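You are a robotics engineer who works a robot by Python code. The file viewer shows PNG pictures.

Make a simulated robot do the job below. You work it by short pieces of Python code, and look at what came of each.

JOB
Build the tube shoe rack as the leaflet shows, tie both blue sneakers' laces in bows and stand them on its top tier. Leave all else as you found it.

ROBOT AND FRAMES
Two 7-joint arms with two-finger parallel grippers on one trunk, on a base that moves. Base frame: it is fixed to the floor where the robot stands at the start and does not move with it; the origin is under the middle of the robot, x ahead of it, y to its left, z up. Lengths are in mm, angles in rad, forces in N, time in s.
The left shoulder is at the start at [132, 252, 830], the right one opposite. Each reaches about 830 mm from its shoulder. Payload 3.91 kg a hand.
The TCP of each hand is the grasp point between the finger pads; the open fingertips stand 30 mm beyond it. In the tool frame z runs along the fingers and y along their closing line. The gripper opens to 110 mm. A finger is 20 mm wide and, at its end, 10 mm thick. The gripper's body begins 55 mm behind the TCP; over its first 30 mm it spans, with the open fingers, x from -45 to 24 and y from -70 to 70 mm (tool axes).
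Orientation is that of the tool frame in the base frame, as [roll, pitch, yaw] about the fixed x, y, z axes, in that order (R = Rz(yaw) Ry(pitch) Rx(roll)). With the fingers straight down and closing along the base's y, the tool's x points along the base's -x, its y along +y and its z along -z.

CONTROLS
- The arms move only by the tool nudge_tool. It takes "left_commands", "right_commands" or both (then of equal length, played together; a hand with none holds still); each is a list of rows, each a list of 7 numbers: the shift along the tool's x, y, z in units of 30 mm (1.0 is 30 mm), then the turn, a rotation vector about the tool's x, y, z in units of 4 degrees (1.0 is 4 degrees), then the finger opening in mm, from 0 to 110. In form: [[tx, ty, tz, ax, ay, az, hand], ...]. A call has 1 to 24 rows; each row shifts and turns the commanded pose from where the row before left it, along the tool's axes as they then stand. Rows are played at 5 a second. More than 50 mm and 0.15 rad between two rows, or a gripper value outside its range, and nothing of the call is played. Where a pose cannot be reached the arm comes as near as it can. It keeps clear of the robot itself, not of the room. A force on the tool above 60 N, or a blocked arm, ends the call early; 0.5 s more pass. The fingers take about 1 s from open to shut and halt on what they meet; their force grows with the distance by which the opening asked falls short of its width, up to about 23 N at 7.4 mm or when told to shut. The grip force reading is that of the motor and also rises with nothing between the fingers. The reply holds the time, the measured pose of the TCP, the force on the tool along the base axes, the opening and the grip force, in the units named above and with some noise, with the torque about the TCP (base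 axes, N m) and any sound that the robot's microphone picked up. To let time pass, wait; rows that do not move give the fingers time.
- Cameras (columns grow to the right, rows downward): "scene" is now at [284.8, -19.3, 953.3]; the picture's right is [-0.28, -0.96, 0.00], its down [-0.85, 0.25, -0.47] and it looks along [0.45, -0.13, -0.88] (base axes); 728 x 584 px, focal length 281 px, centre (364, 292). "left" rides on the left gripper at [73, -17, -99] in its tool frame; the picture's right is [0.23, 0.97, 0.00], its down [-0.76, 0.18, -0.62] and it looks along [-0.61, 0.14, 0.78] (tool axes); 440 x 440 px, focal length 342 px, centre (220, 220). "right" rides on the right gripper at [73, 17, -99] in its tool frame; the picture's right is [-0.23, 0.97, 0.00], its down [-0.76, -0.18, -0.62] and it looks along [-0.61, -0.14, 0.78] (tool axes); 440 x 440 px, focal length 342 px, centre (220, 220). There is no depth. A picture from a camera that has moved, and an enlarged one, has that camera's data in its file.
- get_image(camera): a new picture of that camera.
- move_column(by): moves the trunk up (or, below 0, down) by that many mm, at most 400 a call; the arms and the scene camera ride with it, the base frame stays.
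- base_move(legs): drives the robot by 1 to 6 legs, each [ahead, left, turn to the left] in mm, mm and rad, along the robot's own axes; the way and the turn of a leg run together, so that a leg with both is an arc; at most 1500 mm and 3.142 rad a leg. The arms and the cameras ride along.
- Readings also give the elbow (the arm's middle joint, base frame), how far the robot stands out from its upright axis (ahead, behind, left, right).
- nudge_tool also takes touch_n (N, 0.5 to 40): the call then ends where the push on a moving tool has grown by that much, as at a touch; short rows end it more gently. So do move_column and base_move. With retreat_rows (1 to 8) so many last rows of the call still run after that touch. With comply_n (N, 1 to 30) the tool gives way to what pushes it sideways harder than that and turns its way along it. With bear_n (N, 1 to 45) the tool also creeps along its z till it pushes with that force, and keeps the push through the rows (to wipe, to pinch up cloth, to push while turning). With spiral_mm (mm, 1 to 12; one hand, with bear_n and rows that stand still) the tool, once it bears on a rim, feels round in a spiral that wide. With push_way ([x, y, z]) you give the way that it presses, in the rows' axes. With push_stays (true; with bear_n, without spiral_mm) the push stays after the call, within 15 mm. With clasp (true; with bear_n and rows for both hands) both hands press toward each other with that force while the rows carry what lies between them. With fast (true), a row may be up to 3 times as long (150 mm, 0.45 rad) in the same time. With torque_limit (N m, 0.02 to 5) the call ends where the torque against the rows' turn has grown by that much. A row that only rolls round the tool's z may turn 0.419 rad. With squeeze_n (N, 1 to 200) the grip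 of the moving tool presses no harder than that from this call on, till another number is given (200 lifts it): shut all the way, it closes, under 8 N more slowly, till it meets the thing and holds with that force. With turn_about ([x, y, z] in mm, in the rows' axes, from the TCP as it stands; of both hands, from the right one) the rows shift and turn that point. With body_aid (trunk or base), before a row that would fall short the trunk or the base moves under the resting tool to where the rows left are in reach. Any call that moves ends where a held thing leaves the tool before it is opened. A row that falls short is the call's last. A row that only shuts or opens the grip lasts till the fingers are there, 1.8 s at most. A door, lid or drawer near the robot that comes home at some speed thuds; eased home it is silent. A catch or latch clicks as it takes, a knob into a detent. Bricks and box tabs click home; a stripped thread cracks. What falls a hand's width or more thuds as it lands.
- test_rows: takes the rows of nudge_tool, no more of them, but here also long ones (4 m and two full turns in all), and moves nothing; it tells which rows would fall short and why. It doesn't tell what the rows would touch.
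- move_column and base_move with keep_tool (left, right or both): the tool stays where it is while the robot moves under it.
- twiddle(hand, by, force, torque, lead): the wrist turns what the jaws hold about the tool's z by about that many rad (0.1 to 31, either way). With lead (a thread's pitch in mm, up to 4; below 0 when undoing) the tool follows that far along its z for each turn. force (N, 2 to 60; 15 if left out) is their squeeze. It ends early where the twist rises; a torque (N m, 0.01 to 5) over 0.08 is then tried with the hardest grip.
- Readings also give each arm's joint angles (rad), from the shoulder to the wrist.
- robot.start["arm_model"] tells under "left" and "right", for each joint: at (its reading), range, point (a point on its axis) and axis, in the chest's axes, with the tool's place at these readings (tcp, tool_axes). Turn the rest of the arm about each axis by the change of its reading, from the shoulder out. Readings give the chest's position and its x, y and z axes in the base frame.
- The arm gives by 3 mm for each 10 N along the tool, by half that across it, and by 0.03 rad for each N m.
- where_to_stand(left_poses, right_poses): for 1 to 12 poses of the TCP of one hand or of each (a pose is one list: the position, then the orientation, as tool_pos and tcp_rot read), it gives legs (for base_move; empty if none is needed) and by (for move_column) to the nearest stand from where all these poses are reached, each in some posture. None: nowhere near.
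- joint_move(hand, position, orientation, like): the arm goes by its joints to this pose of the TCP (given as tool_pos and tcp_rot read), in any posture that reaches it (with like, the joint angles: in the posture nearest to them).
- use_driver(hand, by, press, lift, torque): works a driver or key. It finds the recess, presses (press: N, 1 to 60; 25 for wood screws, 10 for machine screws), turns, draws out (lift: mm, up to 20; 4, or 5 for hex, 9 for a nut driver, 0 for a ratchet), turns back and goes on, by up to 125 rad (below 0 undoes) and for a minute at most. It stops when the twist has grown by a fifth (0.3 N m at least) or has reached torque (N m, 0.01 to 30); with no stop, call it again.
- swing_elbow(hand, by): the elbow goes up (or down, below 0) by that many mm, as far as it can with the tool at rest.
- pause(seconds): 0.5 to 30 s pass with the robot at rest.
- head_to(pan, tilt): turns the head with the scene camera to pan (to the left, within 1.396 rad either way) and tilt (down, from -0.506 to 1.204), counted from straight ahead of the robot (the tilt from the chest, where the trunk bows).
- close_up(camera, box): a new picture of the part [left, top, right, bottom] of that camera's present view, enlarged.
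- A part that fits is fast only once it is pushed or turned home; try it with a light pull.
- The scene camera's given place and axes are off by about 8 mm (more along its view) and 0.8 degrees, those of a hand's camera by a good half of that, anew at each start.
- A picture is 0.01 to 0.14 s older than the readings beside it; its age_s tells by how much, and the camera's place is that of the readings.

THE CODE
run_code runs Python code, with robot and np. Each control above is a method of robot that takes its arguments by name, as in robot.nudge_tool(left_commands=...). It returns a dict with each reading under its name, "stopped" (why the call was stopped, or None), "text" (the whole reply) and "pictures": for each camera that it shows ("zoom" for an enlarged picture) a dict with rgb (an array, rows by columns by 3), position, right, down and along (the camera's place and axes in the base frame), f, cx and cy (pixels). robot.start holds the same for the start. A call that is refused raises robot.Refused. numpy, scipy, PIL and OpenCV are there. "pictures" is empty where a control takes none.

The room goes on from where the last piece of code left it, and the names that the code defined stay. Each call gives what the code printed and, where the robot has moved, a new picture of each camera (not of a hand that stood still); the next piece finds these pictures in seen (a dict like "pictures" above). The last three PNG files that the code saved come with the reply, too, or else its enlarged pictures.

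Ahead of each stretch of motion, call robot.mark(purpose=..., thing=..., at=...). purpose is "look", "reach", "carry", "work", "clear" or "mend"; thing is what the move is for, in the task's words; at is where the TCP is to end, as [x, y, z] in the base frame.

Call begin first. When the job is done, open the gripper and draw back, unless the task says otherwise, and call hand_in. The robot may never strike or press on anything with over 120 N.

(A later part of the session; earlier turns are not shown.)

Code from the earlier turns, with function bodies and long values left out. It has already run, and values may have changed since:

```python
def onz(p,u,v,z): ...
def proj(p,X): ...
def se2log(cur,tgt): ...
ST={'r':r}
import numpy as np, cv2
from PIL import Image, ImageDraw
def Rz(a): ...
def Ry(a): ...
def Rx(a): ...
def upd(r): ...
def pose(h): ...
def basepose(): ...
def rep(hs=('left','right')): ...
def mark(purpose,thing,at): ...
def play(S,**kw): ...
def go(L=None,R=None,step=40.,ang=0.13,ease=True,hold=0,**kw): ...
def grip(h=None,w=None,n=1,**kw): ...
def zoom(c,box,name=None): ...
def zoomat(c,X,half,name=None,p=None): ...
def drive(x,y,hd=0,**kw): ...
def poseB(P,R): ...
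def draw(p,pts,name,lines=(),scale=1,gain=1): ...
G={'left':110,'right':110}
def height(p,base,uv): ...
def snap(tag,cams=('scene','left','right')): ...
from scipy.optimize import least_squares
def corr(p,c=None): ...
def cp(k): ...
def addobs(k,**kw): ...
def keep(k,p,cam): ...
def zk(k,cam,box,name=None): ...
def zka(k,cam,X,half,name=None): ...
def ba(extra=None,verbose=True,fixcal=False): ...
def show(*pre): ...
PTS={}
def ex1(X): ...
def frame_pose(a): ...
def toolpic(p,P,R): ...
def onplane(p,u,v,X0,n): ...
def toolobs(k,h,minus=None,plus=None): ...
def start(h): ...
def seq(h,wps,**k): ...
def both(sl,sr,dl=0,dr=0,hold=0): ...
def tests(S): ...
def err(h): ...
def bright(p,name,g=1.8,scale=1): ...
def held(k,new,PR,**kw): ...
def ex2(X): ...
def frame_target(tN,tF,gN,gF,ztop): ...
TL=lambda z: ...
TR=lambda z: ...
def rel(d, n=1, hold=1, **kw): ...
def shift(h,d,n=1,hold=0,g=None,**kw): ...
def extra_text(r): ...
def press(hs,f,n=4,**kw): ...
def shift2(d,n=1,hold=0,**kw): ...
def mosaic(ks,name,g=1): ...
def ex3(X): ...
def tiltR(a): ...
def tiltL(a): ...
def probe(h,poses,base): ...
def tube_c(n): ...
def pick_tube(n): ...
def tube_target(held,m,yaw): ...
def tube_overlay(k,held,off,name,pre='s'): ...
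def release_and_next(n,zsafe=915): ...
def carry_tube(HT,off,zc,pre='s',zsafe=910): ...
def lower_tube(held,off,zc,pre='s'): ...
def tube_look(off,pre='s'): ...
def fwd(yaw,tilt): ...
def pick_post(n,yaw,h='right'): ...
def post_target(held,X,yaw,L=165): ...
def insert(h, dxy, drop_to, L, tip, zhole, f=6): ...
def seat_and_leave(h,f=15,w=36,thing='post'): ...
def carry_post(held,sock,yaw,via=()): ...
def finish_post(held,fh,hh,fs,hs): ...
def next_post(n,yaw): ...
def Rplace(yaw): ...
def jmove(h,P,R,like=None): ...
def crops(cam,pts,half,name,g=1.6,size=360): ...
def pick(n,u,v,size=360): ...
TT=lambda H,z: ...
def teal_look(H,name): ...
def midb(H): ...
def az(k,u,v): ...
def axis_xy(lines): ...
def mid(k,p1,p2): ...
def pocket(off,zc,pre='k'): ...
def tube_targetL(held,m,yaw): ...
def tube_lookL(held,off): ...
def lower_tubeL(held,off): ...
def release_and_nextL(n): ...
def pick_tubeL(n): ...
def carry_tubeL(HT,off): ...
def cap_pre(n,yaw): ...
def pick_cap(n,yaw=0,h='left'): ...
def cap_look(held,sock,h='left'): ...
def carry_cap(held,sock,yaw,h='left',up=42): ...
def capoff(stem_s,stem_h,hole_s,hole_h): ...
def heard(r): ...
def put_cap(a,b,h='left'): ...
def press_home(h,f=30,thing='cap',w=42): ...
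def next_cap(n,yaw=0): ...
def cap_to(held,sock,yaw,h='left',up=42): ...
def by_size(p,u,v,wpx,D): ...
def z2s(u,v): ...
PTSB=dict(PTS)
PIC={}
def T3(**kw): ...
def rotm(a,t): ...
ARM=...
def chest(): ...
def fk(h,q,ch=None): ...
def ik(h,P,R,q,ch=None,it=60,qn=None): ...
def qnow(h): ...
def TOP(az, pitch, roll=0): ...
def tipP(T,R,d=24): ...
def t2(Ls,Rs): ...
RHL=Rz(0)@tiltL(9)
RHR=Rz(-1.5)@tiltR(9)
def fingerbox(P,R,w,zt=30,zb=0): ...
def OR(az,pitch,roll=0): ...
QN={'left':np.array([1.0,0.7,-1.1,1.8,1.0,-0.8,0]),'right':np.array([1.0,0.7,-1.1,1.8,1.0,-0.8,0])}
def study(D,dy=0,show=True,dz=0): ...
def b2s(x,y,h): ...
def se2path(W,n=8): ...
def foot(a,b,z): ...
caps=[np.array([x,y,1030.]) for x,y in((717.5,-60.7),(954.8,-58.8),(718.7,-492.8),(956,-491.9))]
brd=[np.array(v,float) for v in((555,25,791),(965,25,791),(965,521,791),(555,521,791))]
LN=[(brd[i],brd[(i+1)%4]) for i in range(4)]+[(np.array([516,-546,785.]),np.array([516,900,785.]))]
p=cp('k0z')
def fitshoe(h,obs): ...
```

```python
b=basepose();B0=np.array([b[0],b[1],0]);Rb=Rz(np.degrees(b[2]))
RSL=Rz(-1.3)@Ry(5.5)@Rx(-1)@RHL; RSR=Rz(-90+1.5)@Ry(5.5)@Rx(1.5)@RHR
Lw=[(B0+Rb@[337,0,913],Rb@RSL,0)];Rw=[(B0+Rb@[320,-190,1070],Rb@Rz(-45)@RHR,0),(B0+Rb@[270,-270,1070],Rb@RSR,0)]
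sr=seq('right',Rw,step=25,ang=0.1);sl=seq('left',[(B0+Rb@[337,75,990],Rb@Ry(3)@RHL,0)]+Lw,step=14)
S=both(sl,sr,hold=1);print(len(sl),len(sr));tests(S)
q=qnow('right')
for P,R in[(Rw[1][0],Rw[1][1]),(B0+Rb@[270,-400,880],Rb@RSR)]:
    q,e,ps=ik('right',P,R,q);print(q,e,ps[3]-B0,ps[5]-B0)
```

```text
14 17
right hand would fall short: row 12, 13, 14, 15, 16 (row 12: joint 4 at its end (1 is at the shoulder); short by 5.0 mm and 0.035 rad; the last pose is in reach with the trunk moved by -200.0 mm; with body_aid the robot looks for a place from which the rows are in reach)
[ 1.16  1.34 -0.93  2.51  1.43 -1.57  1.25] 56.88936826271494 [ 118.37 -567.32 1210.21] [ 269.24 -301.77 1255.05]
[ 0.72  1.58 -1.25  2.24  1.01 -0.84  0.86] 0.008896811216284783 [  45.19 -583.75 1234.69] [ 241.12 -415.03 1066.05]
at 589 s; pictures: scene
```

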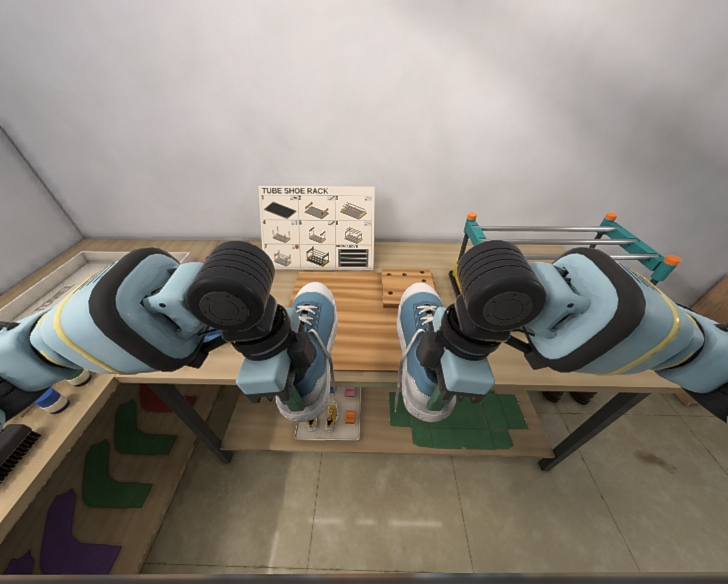

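```python
Rw=[(B0+Rb@[360,-220,1055],Rb@Rz(-45)@RHR,0),(B0+Rb@[320,-360,1040],Rb@RSR,0)]
sr=seq('right',Rw,step=25,ang=0.1)
S=both(sl,sr,hold=1);print(len(sl),len(sr));tests(S)
q=qnow('right')
for P,R in[(Rw[0][0],Rw[0][1]),(Rw[1][0],Rw[1][1]),(B0+Rb@[290,-450,880],Rb@RSR)]:
    q,e,ps=ik('right',P,R,q,qn=QN['right']);print(q,e,ps[3]-B0,ps[5]-B0)
```

```text
14 17
every row is in reach
[ 1.31  0.99 -1.1   2.28  1.39 -1.66  0.46] 2.7639190974650107e-13 [ 215.84 -510.44 1177.22] [ 341.45 -236.17 1242.67]
[ 1.09  1.54 -1.    2.36  1.43 -1.33  0.84] 3.6282879772424846e-13 [  62.78 -582.12 1241.65] [ 290.62 -374.41 1226.05]
[ 0.82  1.61 -1.31  2.09  1.2  -0.78  0.62] 3.6262720802493193e-13 [  39.32 -584.48 1243.53] [ 261.74 -464.78 1066.05]
at 591 s; pictures: scene
```

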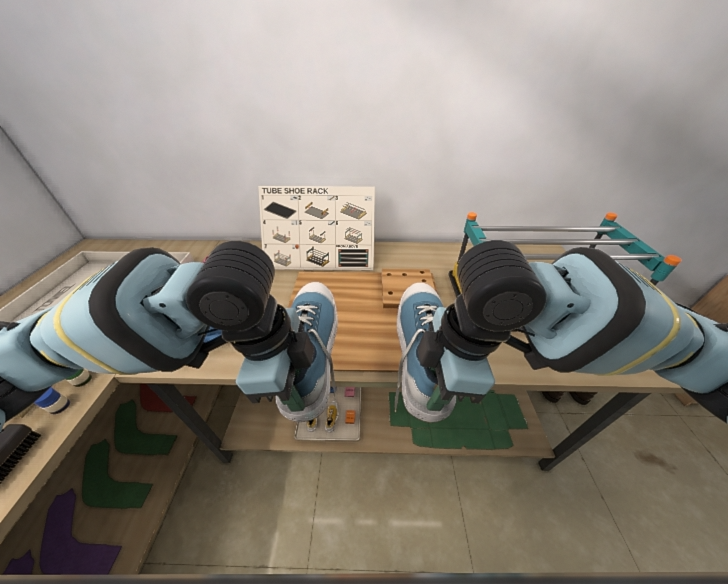

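```python
mark('carry','both blue sneakers (to the bench)',[647,315,913])
sl=seq('left',[(B0+Rb@[337,60,990],Rb@Ry(3)@RHL,0),(B0+Rb@[345,0,913],Rb@RSL,0)],step=14)
S=both(sl,sr,hold=1)
r=play(S);rep()
if not r['stopped']:
    b=basepose()
    lg=[se2log(b,[60,315,0]),se2log(np.array([60,315,0.]),[290,315,0])]
    r=upd(robot.base_move(legs=[[float(x) for x in l] for l in lg]));CMD={}
    print(basepose(),np.degrees(basepose()[2]),r['stopped']);extra_text(r);rep()
snap('k1')
```

```text
left P [358.69 266.28 915.1 ] z [-0.09, -0.169, -0.982] y [0.996, -0.003, -0.091] F [-0.12 -0.5  -3.  ] T [-0.02, 0.35, -0.01] w 29.8 gf 22.9 q [1.18, 0.32, -1.39, 1.82, 1.17, -1.53, -0.16]
right P [ 337.33  -90.54 1040.  ] z [0.189, 0.108, -0.976] y [-0.014, 0.994, 0.107] F [-0.94 -0.12 -4.2 ] T [0.37, -0.03, 0.05] w 30.3 gf 22.5 q [1.05, 1.55, -0.96, 2.37, 1.43, -1.32, 0.84]
t 595.8 stopped None []
[294.34 318.55   0.01] 0.486803755651575 None
  > stops so far: 1
left P [641.08 318.34 913.5 ] z [-0.096, -0.169, -0.981] y [0.995, -0.015, -0.095] F [ 0.64 -0.29 -4.3 ] T [0.01, 0.39, 0.0] w 29.8 gf 22.9 q [1.18, 0.32, -1.39, 1.82, 1.17, -1.53, -0.16]
right P [ 616.01  -38.65 1040.6 ] z [0.188, 0.105, -0.977] y [-0.004, 0.994, 0.106] F [-0.72  0.11 -3.7 ] T [0.42, 0.0, 0.04] w 30.3 gf 23.0 q [1.05, 1.54, -0.96, 2.37, 1.43, -1.32, 0.84]
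t 607.3 stopped None []
at 609 s; pictures: scene, right, left
```

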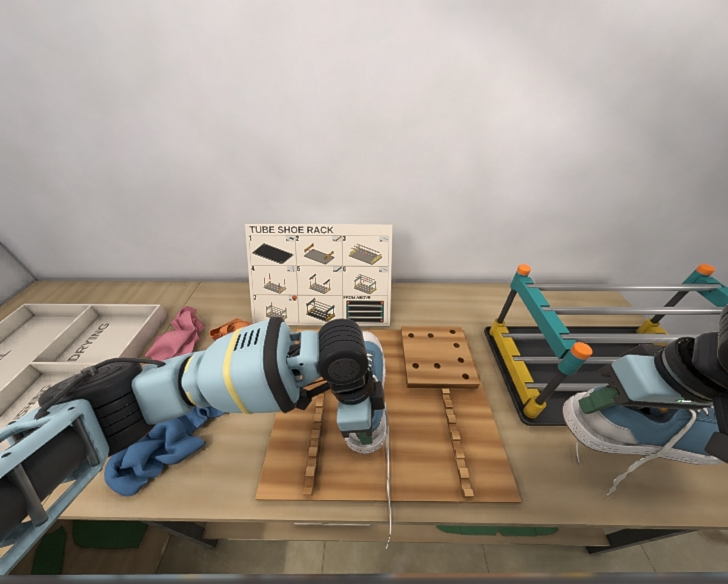

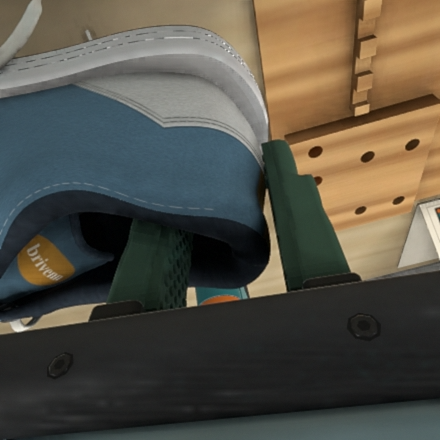

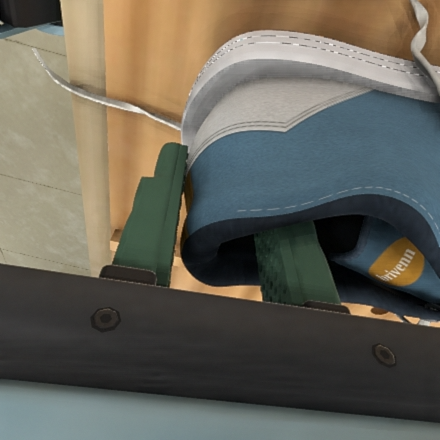

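```python
zk('k1z','scene',[280,380,480,560],'a.png')
bright(PIC['k1l'],'b.png',1.3,2)
p=cp('k1l')
for uv in[(35,48),(60,85),(130,110),(180,126)]: print(onz(p,*uv,793))
p=cp('k1s')
for uv in[(388,547),(390,510),(389,460)]: print(onz(p,*uv,793))
```

```text
[505.47 299.56 793.  ]
[518.5  278.48 793.  ]
[566.78 273.85 793.  ]
[602.69 271.88 793.  ]
[483.7  277.86 793.  ]
[534.14 271.35 793.  ]
[616.5  268.28 793.  ]
at 611 s; pictures: a.png, b.png
```

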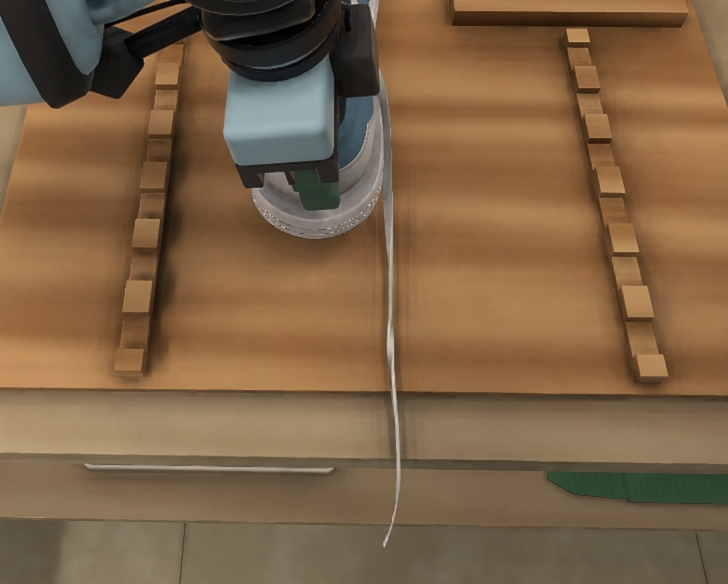

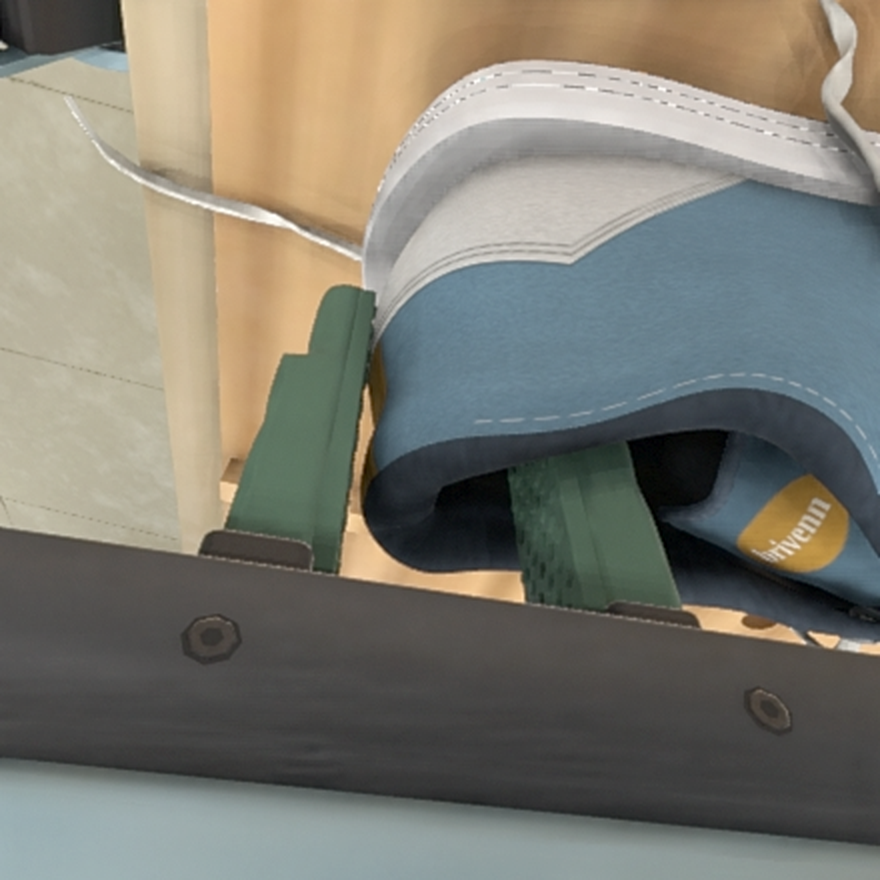

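```python
zk('k1lz','left',[300,0,440,140],'a.png')
zk('k1z2','scene',[290,310,440,470],'b.png')
zk('k1z3','scene',[540,380,728,540],'c.png')
p=cp('k1l')
for uv in[(412,0),(424,15),(416,50),(440,95)]: print(onplane(p,*uv,np.array([0,372,0]),np.array([0,1,0])) if True else 0)
```

```text
[720.89 372.   755.87]
[720.35 372.   784.47]
[698.86 372.   848.46]
[696.68 372.   887.71]
at 614 s; pictures: a.png, b.png, c.png
```

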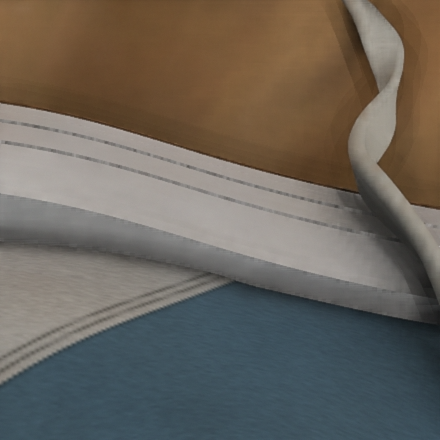

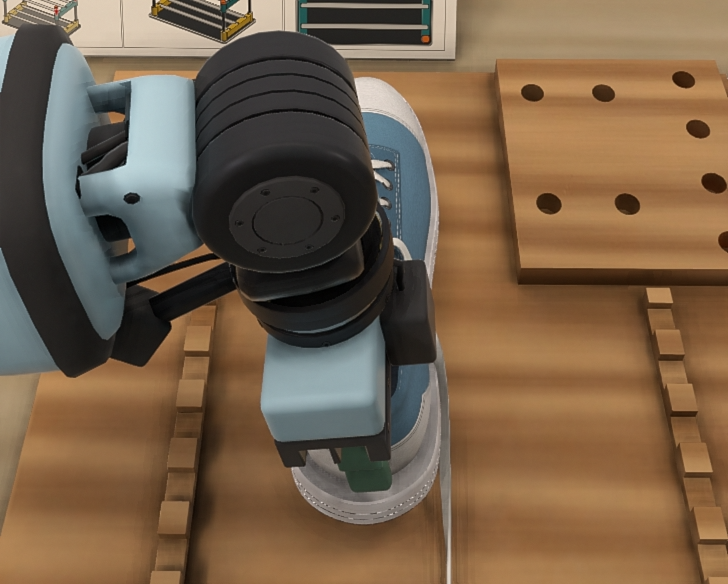

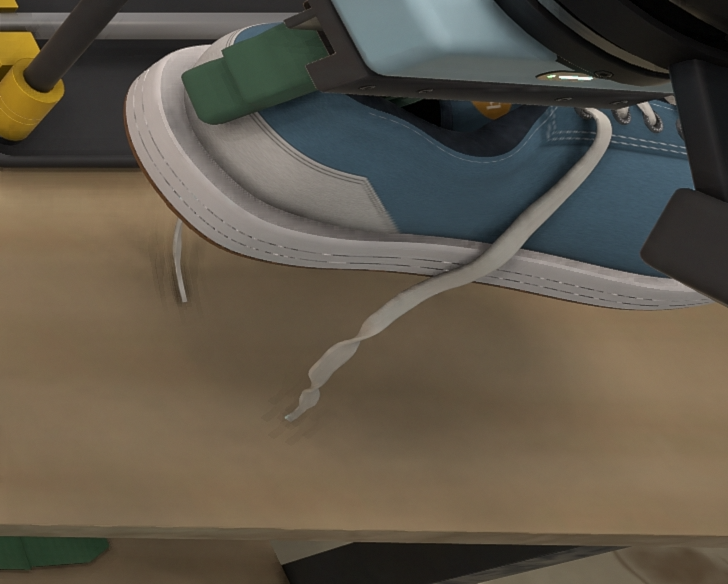

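```python
PL,RL=pose('left');PR,RR=pose('right')
RL2=Ry(1.2)@RL; RR2=Rx(1.2)@RR
mark('carry','blue sneakers (set down for tying)',[655,318,886])
sr=seq('right',[([603,-125,892],RR2,0)],step=20);sl=seq('left',[([657,318,897],RL2,0)],step=4)
S=both(sl,sr,hold=1)
if tests(S):
    r=play(S);rep()
    r=shift2({'left':[0,0,-14],'right':[0,0,-14]},n=5,touch_n=2.5);rep()
```

```text
every row is in reach
left P [655.46 318.99 896.5 ] z [-0.127, -0.168, -0.978] y [0.992, -0.014, -0.126] F [-0.82 -0.83 -3.1 ] T [-0.02, 0.38, 0.01] w 29.8 gf 23.1 q [1.17, 0.3, -1.39, 1.72, 1.19, -1.5, -0.24]
right P [ 602.06 -126.89  889.7 ] z [0.188, 0.137, -0.973] y [-0.008, 0.99, 0.138] F [ 0.26  0.32 -4.2 ] T [0.38, -0.01, -0.01] w 30.3 gf 23.1 q [0.77, 1.6, -1.21, 2.06, 1.29, -0.79, 0.56]
t 617.4 stopped None []
left P [655.   318.21 883.5 ] z [-0.127, -0.168, -0.978] y [0.992, -0.016, -0.126] F [-0.18  0.08 -3.9 ] T [-0.02, 0.37, 0.02] w 29.7 gf 22.8 q [1.15, 0.3, -1.4, 1.69, 1.18, -1.48, -0.26]
right P [ 601.6  -126.46  877.2 ] z [0.19, 0.137, -0.972] y [-0.009, 0.99, 0.138] F [ 0.66  0.25 -3.7 ] T [0.34, 0.01, -0.03] w 30.3 gf 23.4 q [0.75, 1.57, -1.22, 2.04, 1.26, -0.78, 0.57]
t 619.1 stopped None []
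at 619 s; pictures: scene, right, left
```

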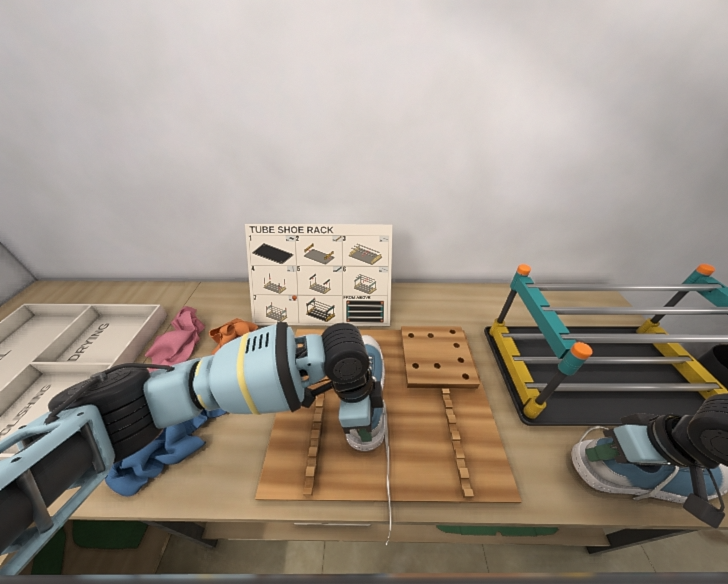

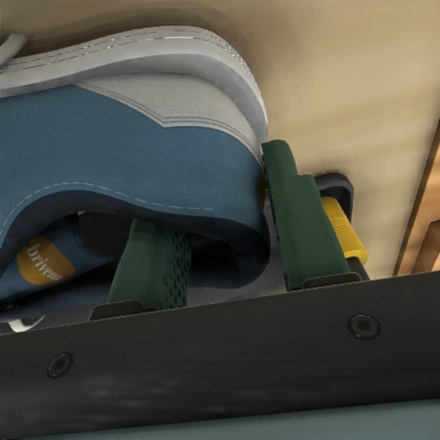

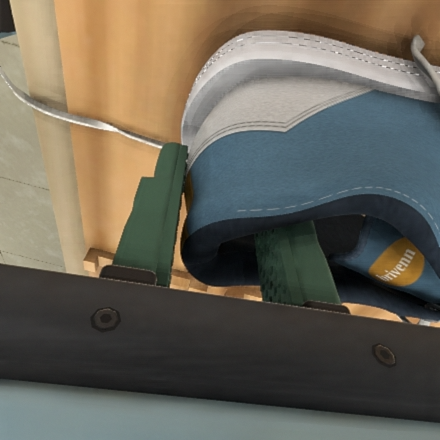

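```python
snap('k2')
zk('k2lz','left',[320,0,440,120],'a.png')
zk('k2lz2','left',[0,20,220,240],'b.png')
zk('k2z','scene',[320,410,420,560],'c.png')
```

```text
at 624 s; pictures: a.png, b.png, c.png
```

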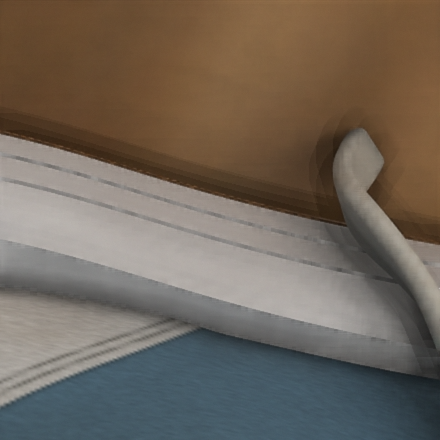

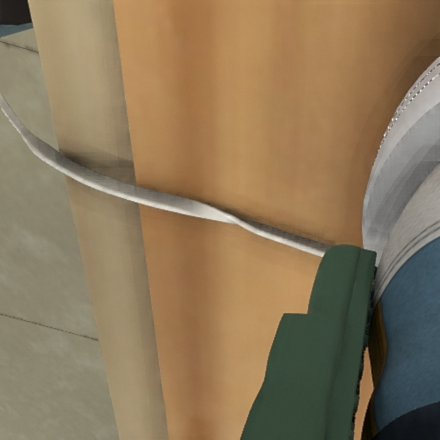

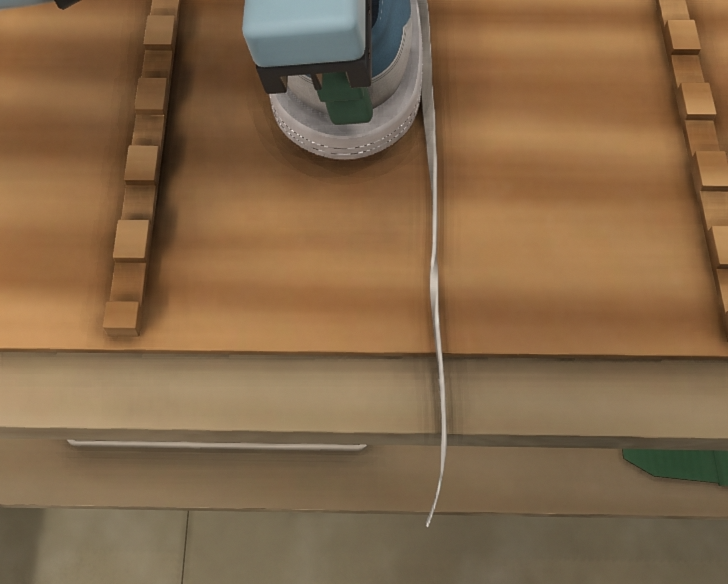

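```python
zk('k2z4','scene',[560,400,728,535],'a.png')
row=[np.array(Image.fromarray(PIC[k]['rgb'][0:130,350:440]).resize((270,390),Image.LANCZOS)) for k in('w0l','k0l','k1l','k2l')]
row2=[np.array(Image.fromarray(PIC[k]['rgb'][0:130,0:90]).resize((270,390),Image.LANCZOS)) for k in('w0r','k0r','k1r','k2r')]
Image.fromarray(np.vstack([np.hstack(row),np.hstack(row2)])).save('b.png')
zk('k2rz','right',[0,0,120,120],'c.png')
```

```text
at 627 s; pictures: a.png, b.png, c.png
```

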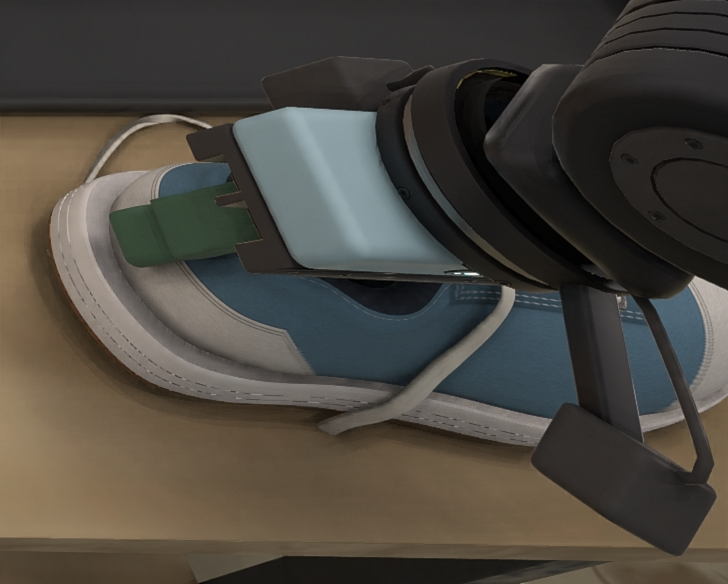

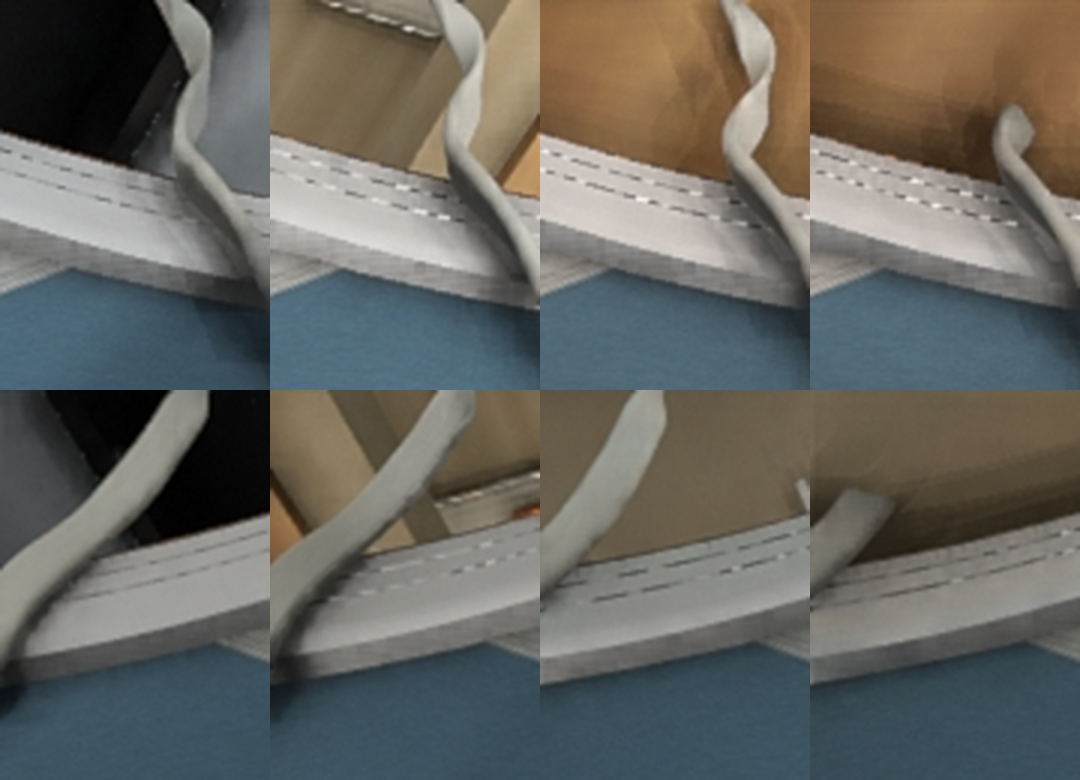

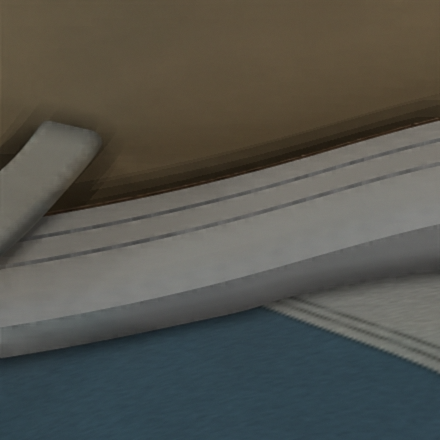

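```python
p=cp('k2z4')
print('lace cut',onz(p,328,427,785),'edge',onz(p,300,543,785),onz(p,600,547,785))
for uv in[(170,395),(330,415),(520,447),(50,240)]: print('sole',onz(p,*uv,789))
p=cp('k2rz');print('cut r',onz(p,70,130,785),'sole',onz(p,200,183,789),onz(p,430,122,789))
p=cp('k2lz');print('cut l',onz(p,368,150,791))
print(pose('right')[0])
```

```text
lace cut [ 556.24 -194.33  785.  ] edge [ 516.52 -154.63  785.  ] [ 516.04 -276.82  785.  ]
sole [ 566.62 -129.97  789.  ]
sole [ 559.7  -195.14  789.  ]
sole [ 548.75 -268.33  789.  ]
sole [ 628.85 -111.03  789.  ]
cut r [ 553.68 -194.07  785.  ] sole [ 562.1  -181.95  789.  ] [ 563.37 -152.72  789.  ]
cut l [724.8  368.36 791.  ]
[ 601.6  -126.46  877.2 ]
at 627 s; pictures: none, as the robot has not moved
```

```python
PL,RL=start('left');PR,RR=start('right')
mark('mend','blue sneakers (outer laces caught in the bench top)',[655,175,1085])
sr=seq('right',[([580,-150,884],RR,0),([555,-190,880],RR,0)],step=10)
sl=seq('left',[([655,316,960],RL,0),([655,250,1075],RL,0),([655,180,1092],RL,0)],step=18)
S=both(sl,sr,hold=2)
if tests(S):
    r=play(S);rep()
snap('k3')
```

```text
every row is in reach
left P [ 653.5   178.78 1090.5 ] z [-0.125, -0.168, -0.978] y [0.992, -0.014, -0.124] F [-0.44 -0.24 -3.9 ] T [-0.01, 0.34, -0.04] w 29.7 gf 23.5 q [1.51, -0.14, -1.23, 1.46, 1.42, -1.74, -0.05]
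right P [ 555.93 -188.89  881.8 ] z [0.19, 0.137, -0.972] y [-0.009, 0.99, 0.138] F [-0.49 -0.11 -3.8 ] T [0.34, -0.01, 0.0] w 30.0 gf 23.2 q [0.69, 1.75, -1.29, 2.0, 1.47, -0.59, 0.3]
t 631.7 stopped None []
at 633 s; pictures: scene, right, left
```

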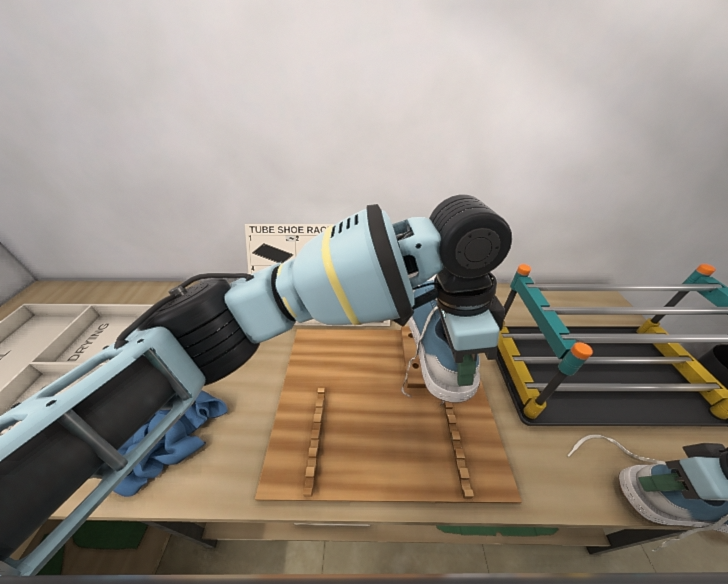

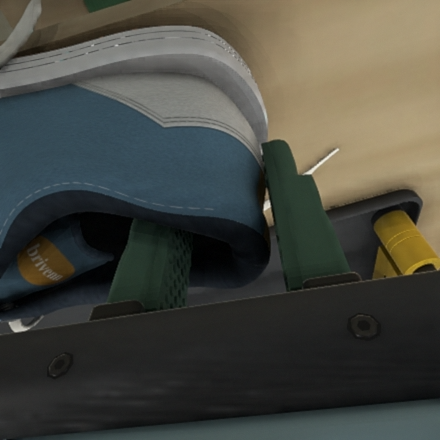

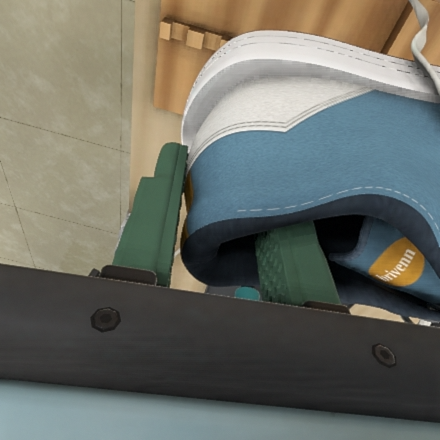

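```python
zk('k3z','scene',[385,300,505,420],'a.png')
zk('k3z2','scene',[600,460,728,570],'b.png')
zk('k3rz','right',[0,0,160,160],'c.png')
```

```text
at 637 s; pictures: a.png, b.png, c.png
```

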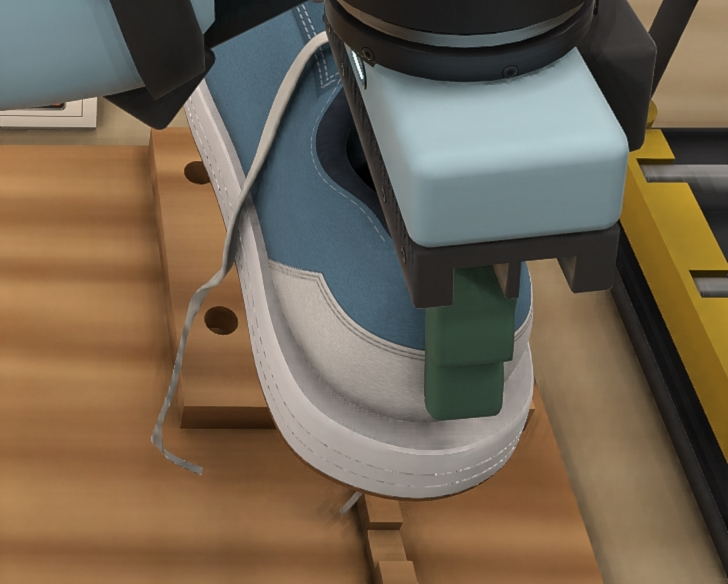

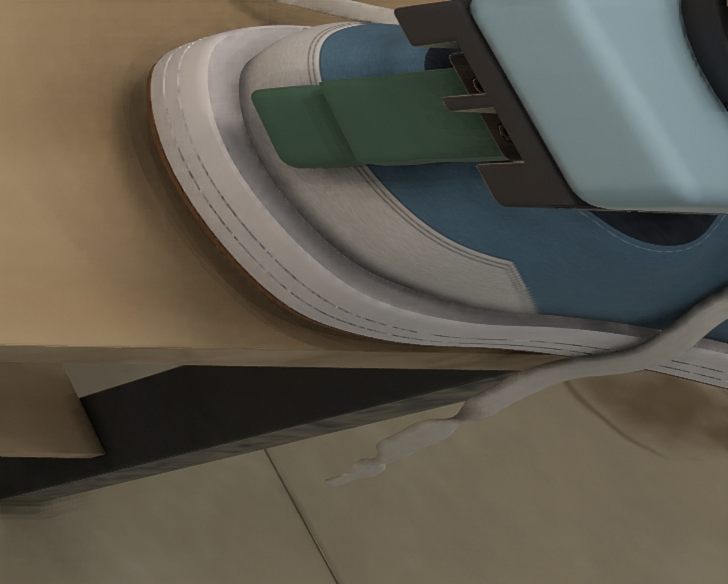

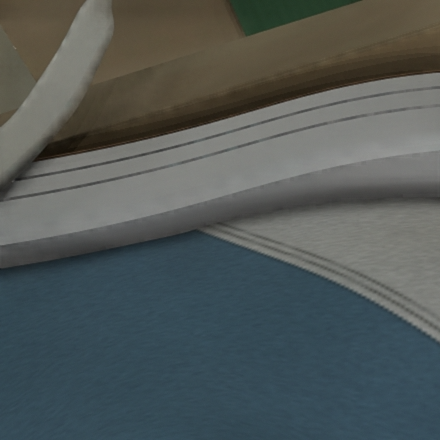

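```python
mark('carry','right blue sneaker (parked on the bench)',[556,-189,872])
r=shift('right',[1,0,-14],n=7,touch_n=2.5);rep('right')
```

```text
STOPPED: stopped in row 7 (right hand): the force on the tool changed by as much as was asked; the commanded pose now lies on the row's line, as far along as the tool got
right P [ 555.87 -188.31  868.6 ] z [0.184, 0.132, -0.974] y [-0.005, 0.991, 0.133] F [-0.13  1.38 -1.3 ] T [0.11, 0.06, -0.01] w 29.7 gf 22.9 q [0.68, 1.72, -1.29, 1.98, 1.44, -0.58, 0.32]
t 639.2 stopped stopped in row 7 (right hand): the force on the tool changed by as much as was asked; the commanded pose now lies on the row's line, as far along as the tool got []
at 640 s; pictures: scene, right
```

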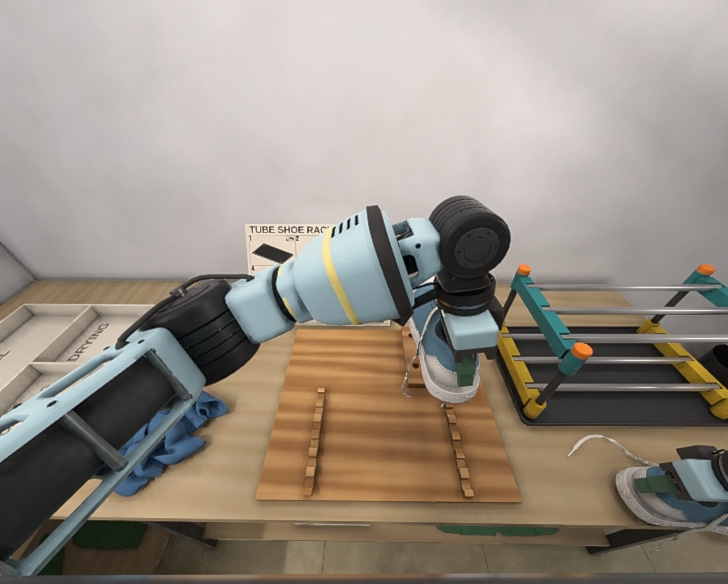

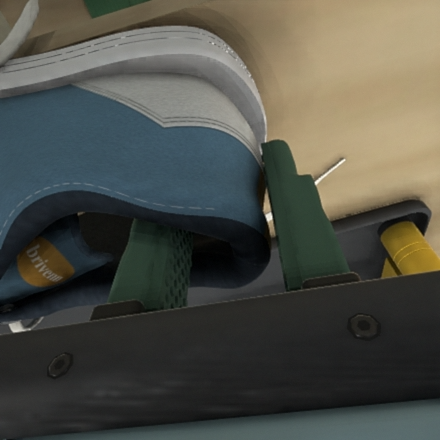

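```python
P,R=pose('right');PARK=(P.copy(),R.copy())
mark('clear','right blue sneaker',P+[0,0,90])
r=robot.nudge_tool(right_commands=[[0,0,0,0,0,0,36],[0,0,0,0,0,0,43],[0,0,0,0,0,0,50]]);upd(r);G['right']=50;CMD['right']=None
rep('right')
r=go(R=[(P-R[:,2]*40,R,50),(P-R[:,2]*40+[0,5,45],R,50)],step=18)
rep('right');snap('k4')
```

```text
right P [ 556.65 -189.    870.3 ] z [0.186, 0.129, -0.974] y [-0.005, 0.991, 0.131] F [-0.14  1.61  0.5 ] T [0.01, 0.09, 0.01] w 49.9 gf 0.0 q [0.68, 1.72, -1.29, 1.98, 1.44, -0.58, 0.32]
t 641.2 stopped None []
right P [ 549.14 -187.63  951.3 ] z [0.19, 0.136, -0.972] y [-0.003, 0.99, 0.138] F [ 0.59 -0.38 -3.6 ] T [0.32, 0.02, 0.03] w 51.0 gf 1.9 q [0.73, 1.92, -1.2, 2.13, 1.62, -0.68, 0.23]
t 643.2 stopped None []
at 645 s; pictures: scene, right
```

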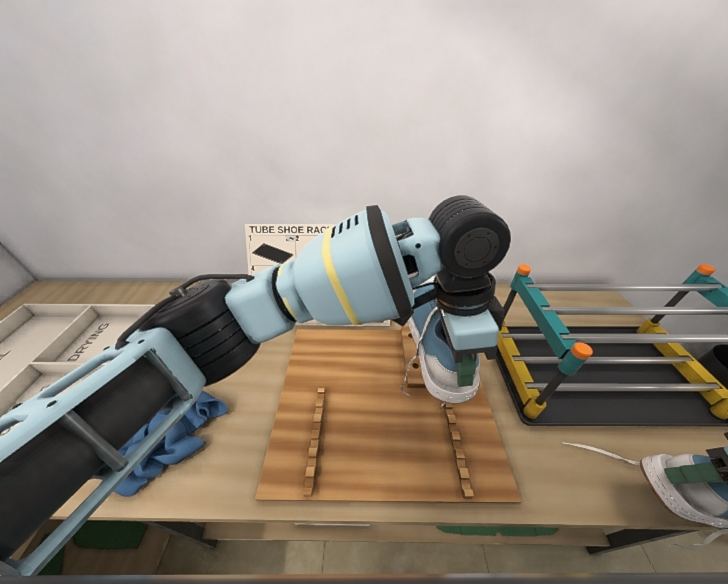

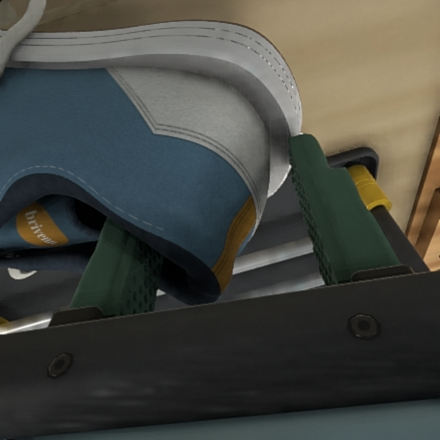

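```python
P,R=PARK
mark('mend','right blue sneaker (stuck on the finger)',P)
r=go(R=[(P-R[:,2]*40+[5,4,0],R,50),(P+[2,4,4],R,50)],step=8,touch_n=10)
rep('right');snap('k5')
```

```text
right P [ 558.97 -184.45  873.3 ] z [0.188, 0.128, -0.974] y [-0.004, 0.992, 0.13] F [-0.59  0.38  0.8 ] T [-0.0, 0.01, 0.01] w 50.0 gf 0.1 q [0.65, 1.72, -1.26, 2.0, 1.42, -0.58, 0.35]
t 649.2 stopped None []
at 651 s; pictures: scene, right
```

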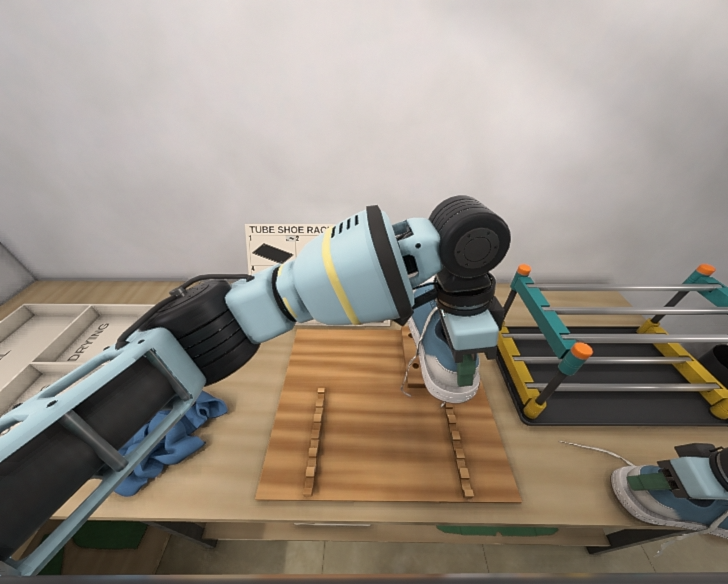

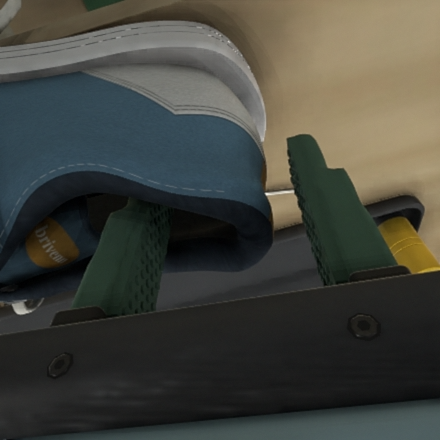

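```python
P,R=pose('right')
mark('clear','right blue sneaker',P+[0,0,50])
r=grip('right',60,n=2)
r=shift('right',-R[:,2]*45,n=9,touch_n=2);rep('right')
```

```text
right P [ 550.32 -192.25  917.1 ] z [0.189, 0.128, -0.974] y [-0.004, 0.992, 0.13] F [ 0.19 -0.31 -0.2 ] T [-0.02, 0.01, -0.02] w 60.0 gf 0.0 q [0.67, 1.85, -1.23, 2.07, 1.55, -0.61, 0.26]
t 654.8 stopped None []
at 655 s; pictures: scene, right
```

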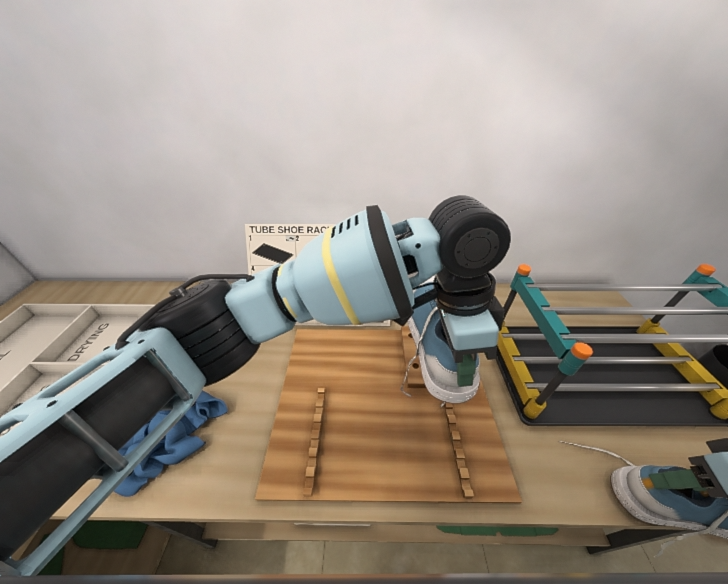

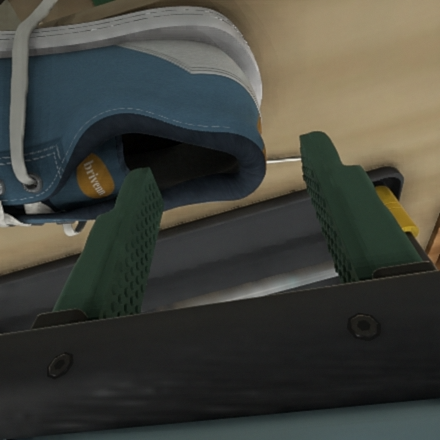

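```python
def hboxes(h,w):
    s=-1 if h=='left' else 1
    B={}
    for k,sg in(('a',1),('b',-1)):
        B['tip'+k]=([0,sg*(w/2+5),15],[10,5,15]);B['fin'+k]=([0,sg*(w/2+7.5),-27.5],[10,7.5,27.5])
    B['body']=([0,0,-80],[25,70,25]);B['dark']=([-35,0,-96],[12,22,34]);B['flange']=([0,0,-132],[40,40,28])
    B['cam']=([80,s*19,-108],[25,25,25]);B['brk']=([52,s*10,-125],[16,16,20])
    return {k:(np.array(c,float),np.array(e,float)) for k,(c,e) in B.items()}
def boxpts(c,e,st=8):
    g=[np.linspace(-e[i],e[i],max(2,int(np.ceil(2*e[i]/st))+1)) for i in range(3)]
    X=np.stack(np.meshgrid(*g,indexing='ij'),-1).reshape(-1,3);return c+X[(np.abs(np.abs(X)-e)<1e-6).any(1)]
def sdbox(X,c,e):
    q=np.abs(X-c)-e;return np.linalg.norm(np.maximum(q,0),axis=1)+np.minimum(q.max(1),0)
def hpts(h,P,R,w): return {k:boxpts(c,e,4 if k[:3] in('tip','fin') else 9)@R.T+P for k,(c,e) in hboxes(h,w).items()}
def sdseg(X,a,b):
    t=np.clip((X-a)@(b-a)/((b-a)@(b-a)),0,1);return np.linalg.norm(X-a-t[:,None]*(b-a),axis=1)
def shoe_cloud():
    pts=[]
    for x in np.arange(-113,182,4.):
        top=np.interp(x,[-113,-101,-97,-80,-60,-35,-15,0,66,120,165,181],[-75,-40,3,2,-8,-14,-4,2,-16,-40,-58,-70])
        W=np.interp(x,[-113,-100,-70,0,80,130,165,181],[8,33,50,50,52,44,27,5]);wt=min(W,np.interp(x,[-100,-70,-35,0,66,181],[14,22,30,18,24,5]))
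        for y in np.arange(-W,W+.1,W/12):
            z=top if abs(y)<=wt else top+(-75-top)*((abs(y)-wt)/(W-wt+1e-6))**1.5
            pts.append([x,y,z])
        pts+=[[x,s*W,z] for s in(1,-1) for z in(-85,-95)]
    return np.array(pts)
SC=shoe_cloud()
SH={'O':None,'R':np.eye(3)}
RACK=[(np.array([837,-277,907.]),np.array([140,235,123.]))]
def clear(S,shoe=None,every=1,quiet=False,z0=791):
    N=len(next(iter(S.values())));q={h:qnow(h) for h in('left','right')};best={}
    def note(k,d,i,w=''):
        if k not in best or d<best[k][0]: best[k]=(round(float(d),1),i,w)
    for i in list(range(0,N,every))+[N-1]:
        st={h:(S[h][i] if h in S else (*pose(h),ST['all'][h+'_grip_width'])) for h in q}
        st={h:(P,R,max(w,2)) for h,(P,R,w) in st.items()}
        hp={h:hpts(h,*st[h]) for h in q};arm={}
        for h in q:
            q[h],e,ps=ik(h,st[h][0],st[h][1],q[h],it=25);arm[h]=ps
            if h in S: note(h[0]+'_jmarg',100*np.minimum(q[h]-ARM[h]['rng'][:,0],ARM[h]['rng'][:,1]-q[h]).min(),i)
        so=shoe(i,st) if callable(shoe) else (SH['O'],SH['R'])
        for h,o in(('left','right'),('right','left')):
            P,R,w=st[o];Bo=hboxes(o,w);A=np.array([arm[h][3]+(arm[h][5]-arm[h][3])*t for t in np.linspace(0,1,12)])
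            for k,X in hp[h].items():
                Xo=(X-P)@R
                for k2,(c,e) in Bo.items(): note('fingers' if k[:3] in('tip','fin') and k2[:3] in('tip','fin') else 'hands',sdbox(Xo,c,e).min(),i,h[0]+k+'/'+k2)
                note('hand-arm',sdseg(X,arm[o][3],arm[o][5]).min()-58,i,h[0]+k)
                if h in S:
                    note(h[0]+'_bench' if k[:3] not in('tip','fin') else h[0]+'_tipbench',X[:,2].min()-z0,i,k)
                    for c,e in RACK: note('rack',sdbox(X,c,e).min(),i,h[0]+k)
            note('arms',sdseg(A,arm[o][3],arm[o][5]).min()-116,i)
            for c,e in RACK: note('rack',sdbox(A,c,e).min()-58,i,h[0]+'arm')
            if h in S:
                note(h[0]+'_armz',A[:,2].min()-58-z0,i)
                if so[0] is not None:
                    X=SC@so[1].T+so[0];Xo=(X-st[h][0])@st[h][1]
                    for k,(c,e) in hboxes(h,st[h][2]).items(): note(h[0]+('_tipshoe' if k[:3] in('tip','fin') else '_shoe'),sdbox(Xo,c,e).min(),i,k)
                    note(h[0]+'_shoe',sdseg(X,arm[h][3],arm[h][5]).min()-58,i,'arm')
    if not quiet: print(' | '.join('%s %s@%d %s'%(k,*v) for k,v in sorted(best.items())))
    return best
def tw(T,az,p,g,roll=0,d=24):
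    R=OR(az,p,roll);return (tipP(T,R,d),R,g)
PL,RL=pose('left');SH['O']=PL+[88,0,17]
p=cp('k3z')
for uv in[(232,235),(200,295),(175,375),(158,440),(200,470)]: print([np.round(onplane(p,*uv,np.array([x,0,0]),np.array([1,0,0]))) for x in(700,715,730)])
S={'right':seq('right',[tw([575,-120,925],5,62,50),tw([610,40,905],25,38,44),tw([635,180,880],30,28,40)],step=30)}
print(len(S['right']));tests(S);clear(S)
```

```text
[array([ 700.,  230., 1055.]), array([ 715.,  226., 1035.]), array([ 730.,  221., 1015.])]
[array([ 700.,  237., 1020.]), array([715., 233., 998.]), array([730., 229., 977.])]
[array([700., 241., 968.]), array([715., 237., 944.]), array([730., 233., 920.])]
[array([700., 243., 920.]), array([715., 240., 894.]), array([730., 236., 867.])]
[array([700., 224., 896.]), array([715., 219., 868.]), array([730., 214., 840.])]
14
every row is in reach
arms 265.6@13  | fingers 147.6@12 rfina/tipb | hand-arm 135.0@13 ltipb | hands 108.7@13 ltipb/dark | r_armz 131.7@13  | r_bench 46.5@13 cam | r_jmarg 5.1@5  | r_shoe 65.9@13 dark | r_tipbench 77.4@13 tipb | r_tipshoe 100.7@13 finb | rack 75.5@6 rtipb
at 657 s; pictures: scene
```

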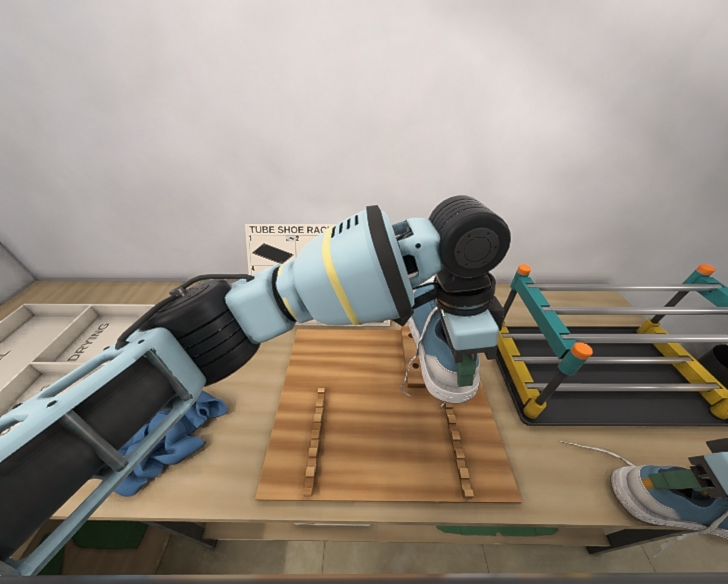

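```python
P,R=start('right')
S={'right':seq('right',[(P+[5,3,25],R,55),tw([585,-110,935],5,62,50),tw([615,40,905],25,38,44),tw([640,185,880],30,28,40)],step=30)}
mark('reach','outer lace of the left sneaker',[690,225,890])
r=play(S);rep('right');snap('k6')
bright(PIC['k6r'],'a.png',1.3,2)
```

```text
right P [619.26 177.58 889.5 ] z [0.764, 0.441, -0.47] y [-0.5, 0.866, 0.001] F [ 0.02 -0.67 -1.4 ] T [0.0, -0.01, 0.03] w 40.4 gf 0.0 q [0.76, 1.0, -1.62, 2.3, -0.56, -0.9, 1.49]
t 661.7 stopped None []
at 663 s; pictures: scene, right, a.png
```

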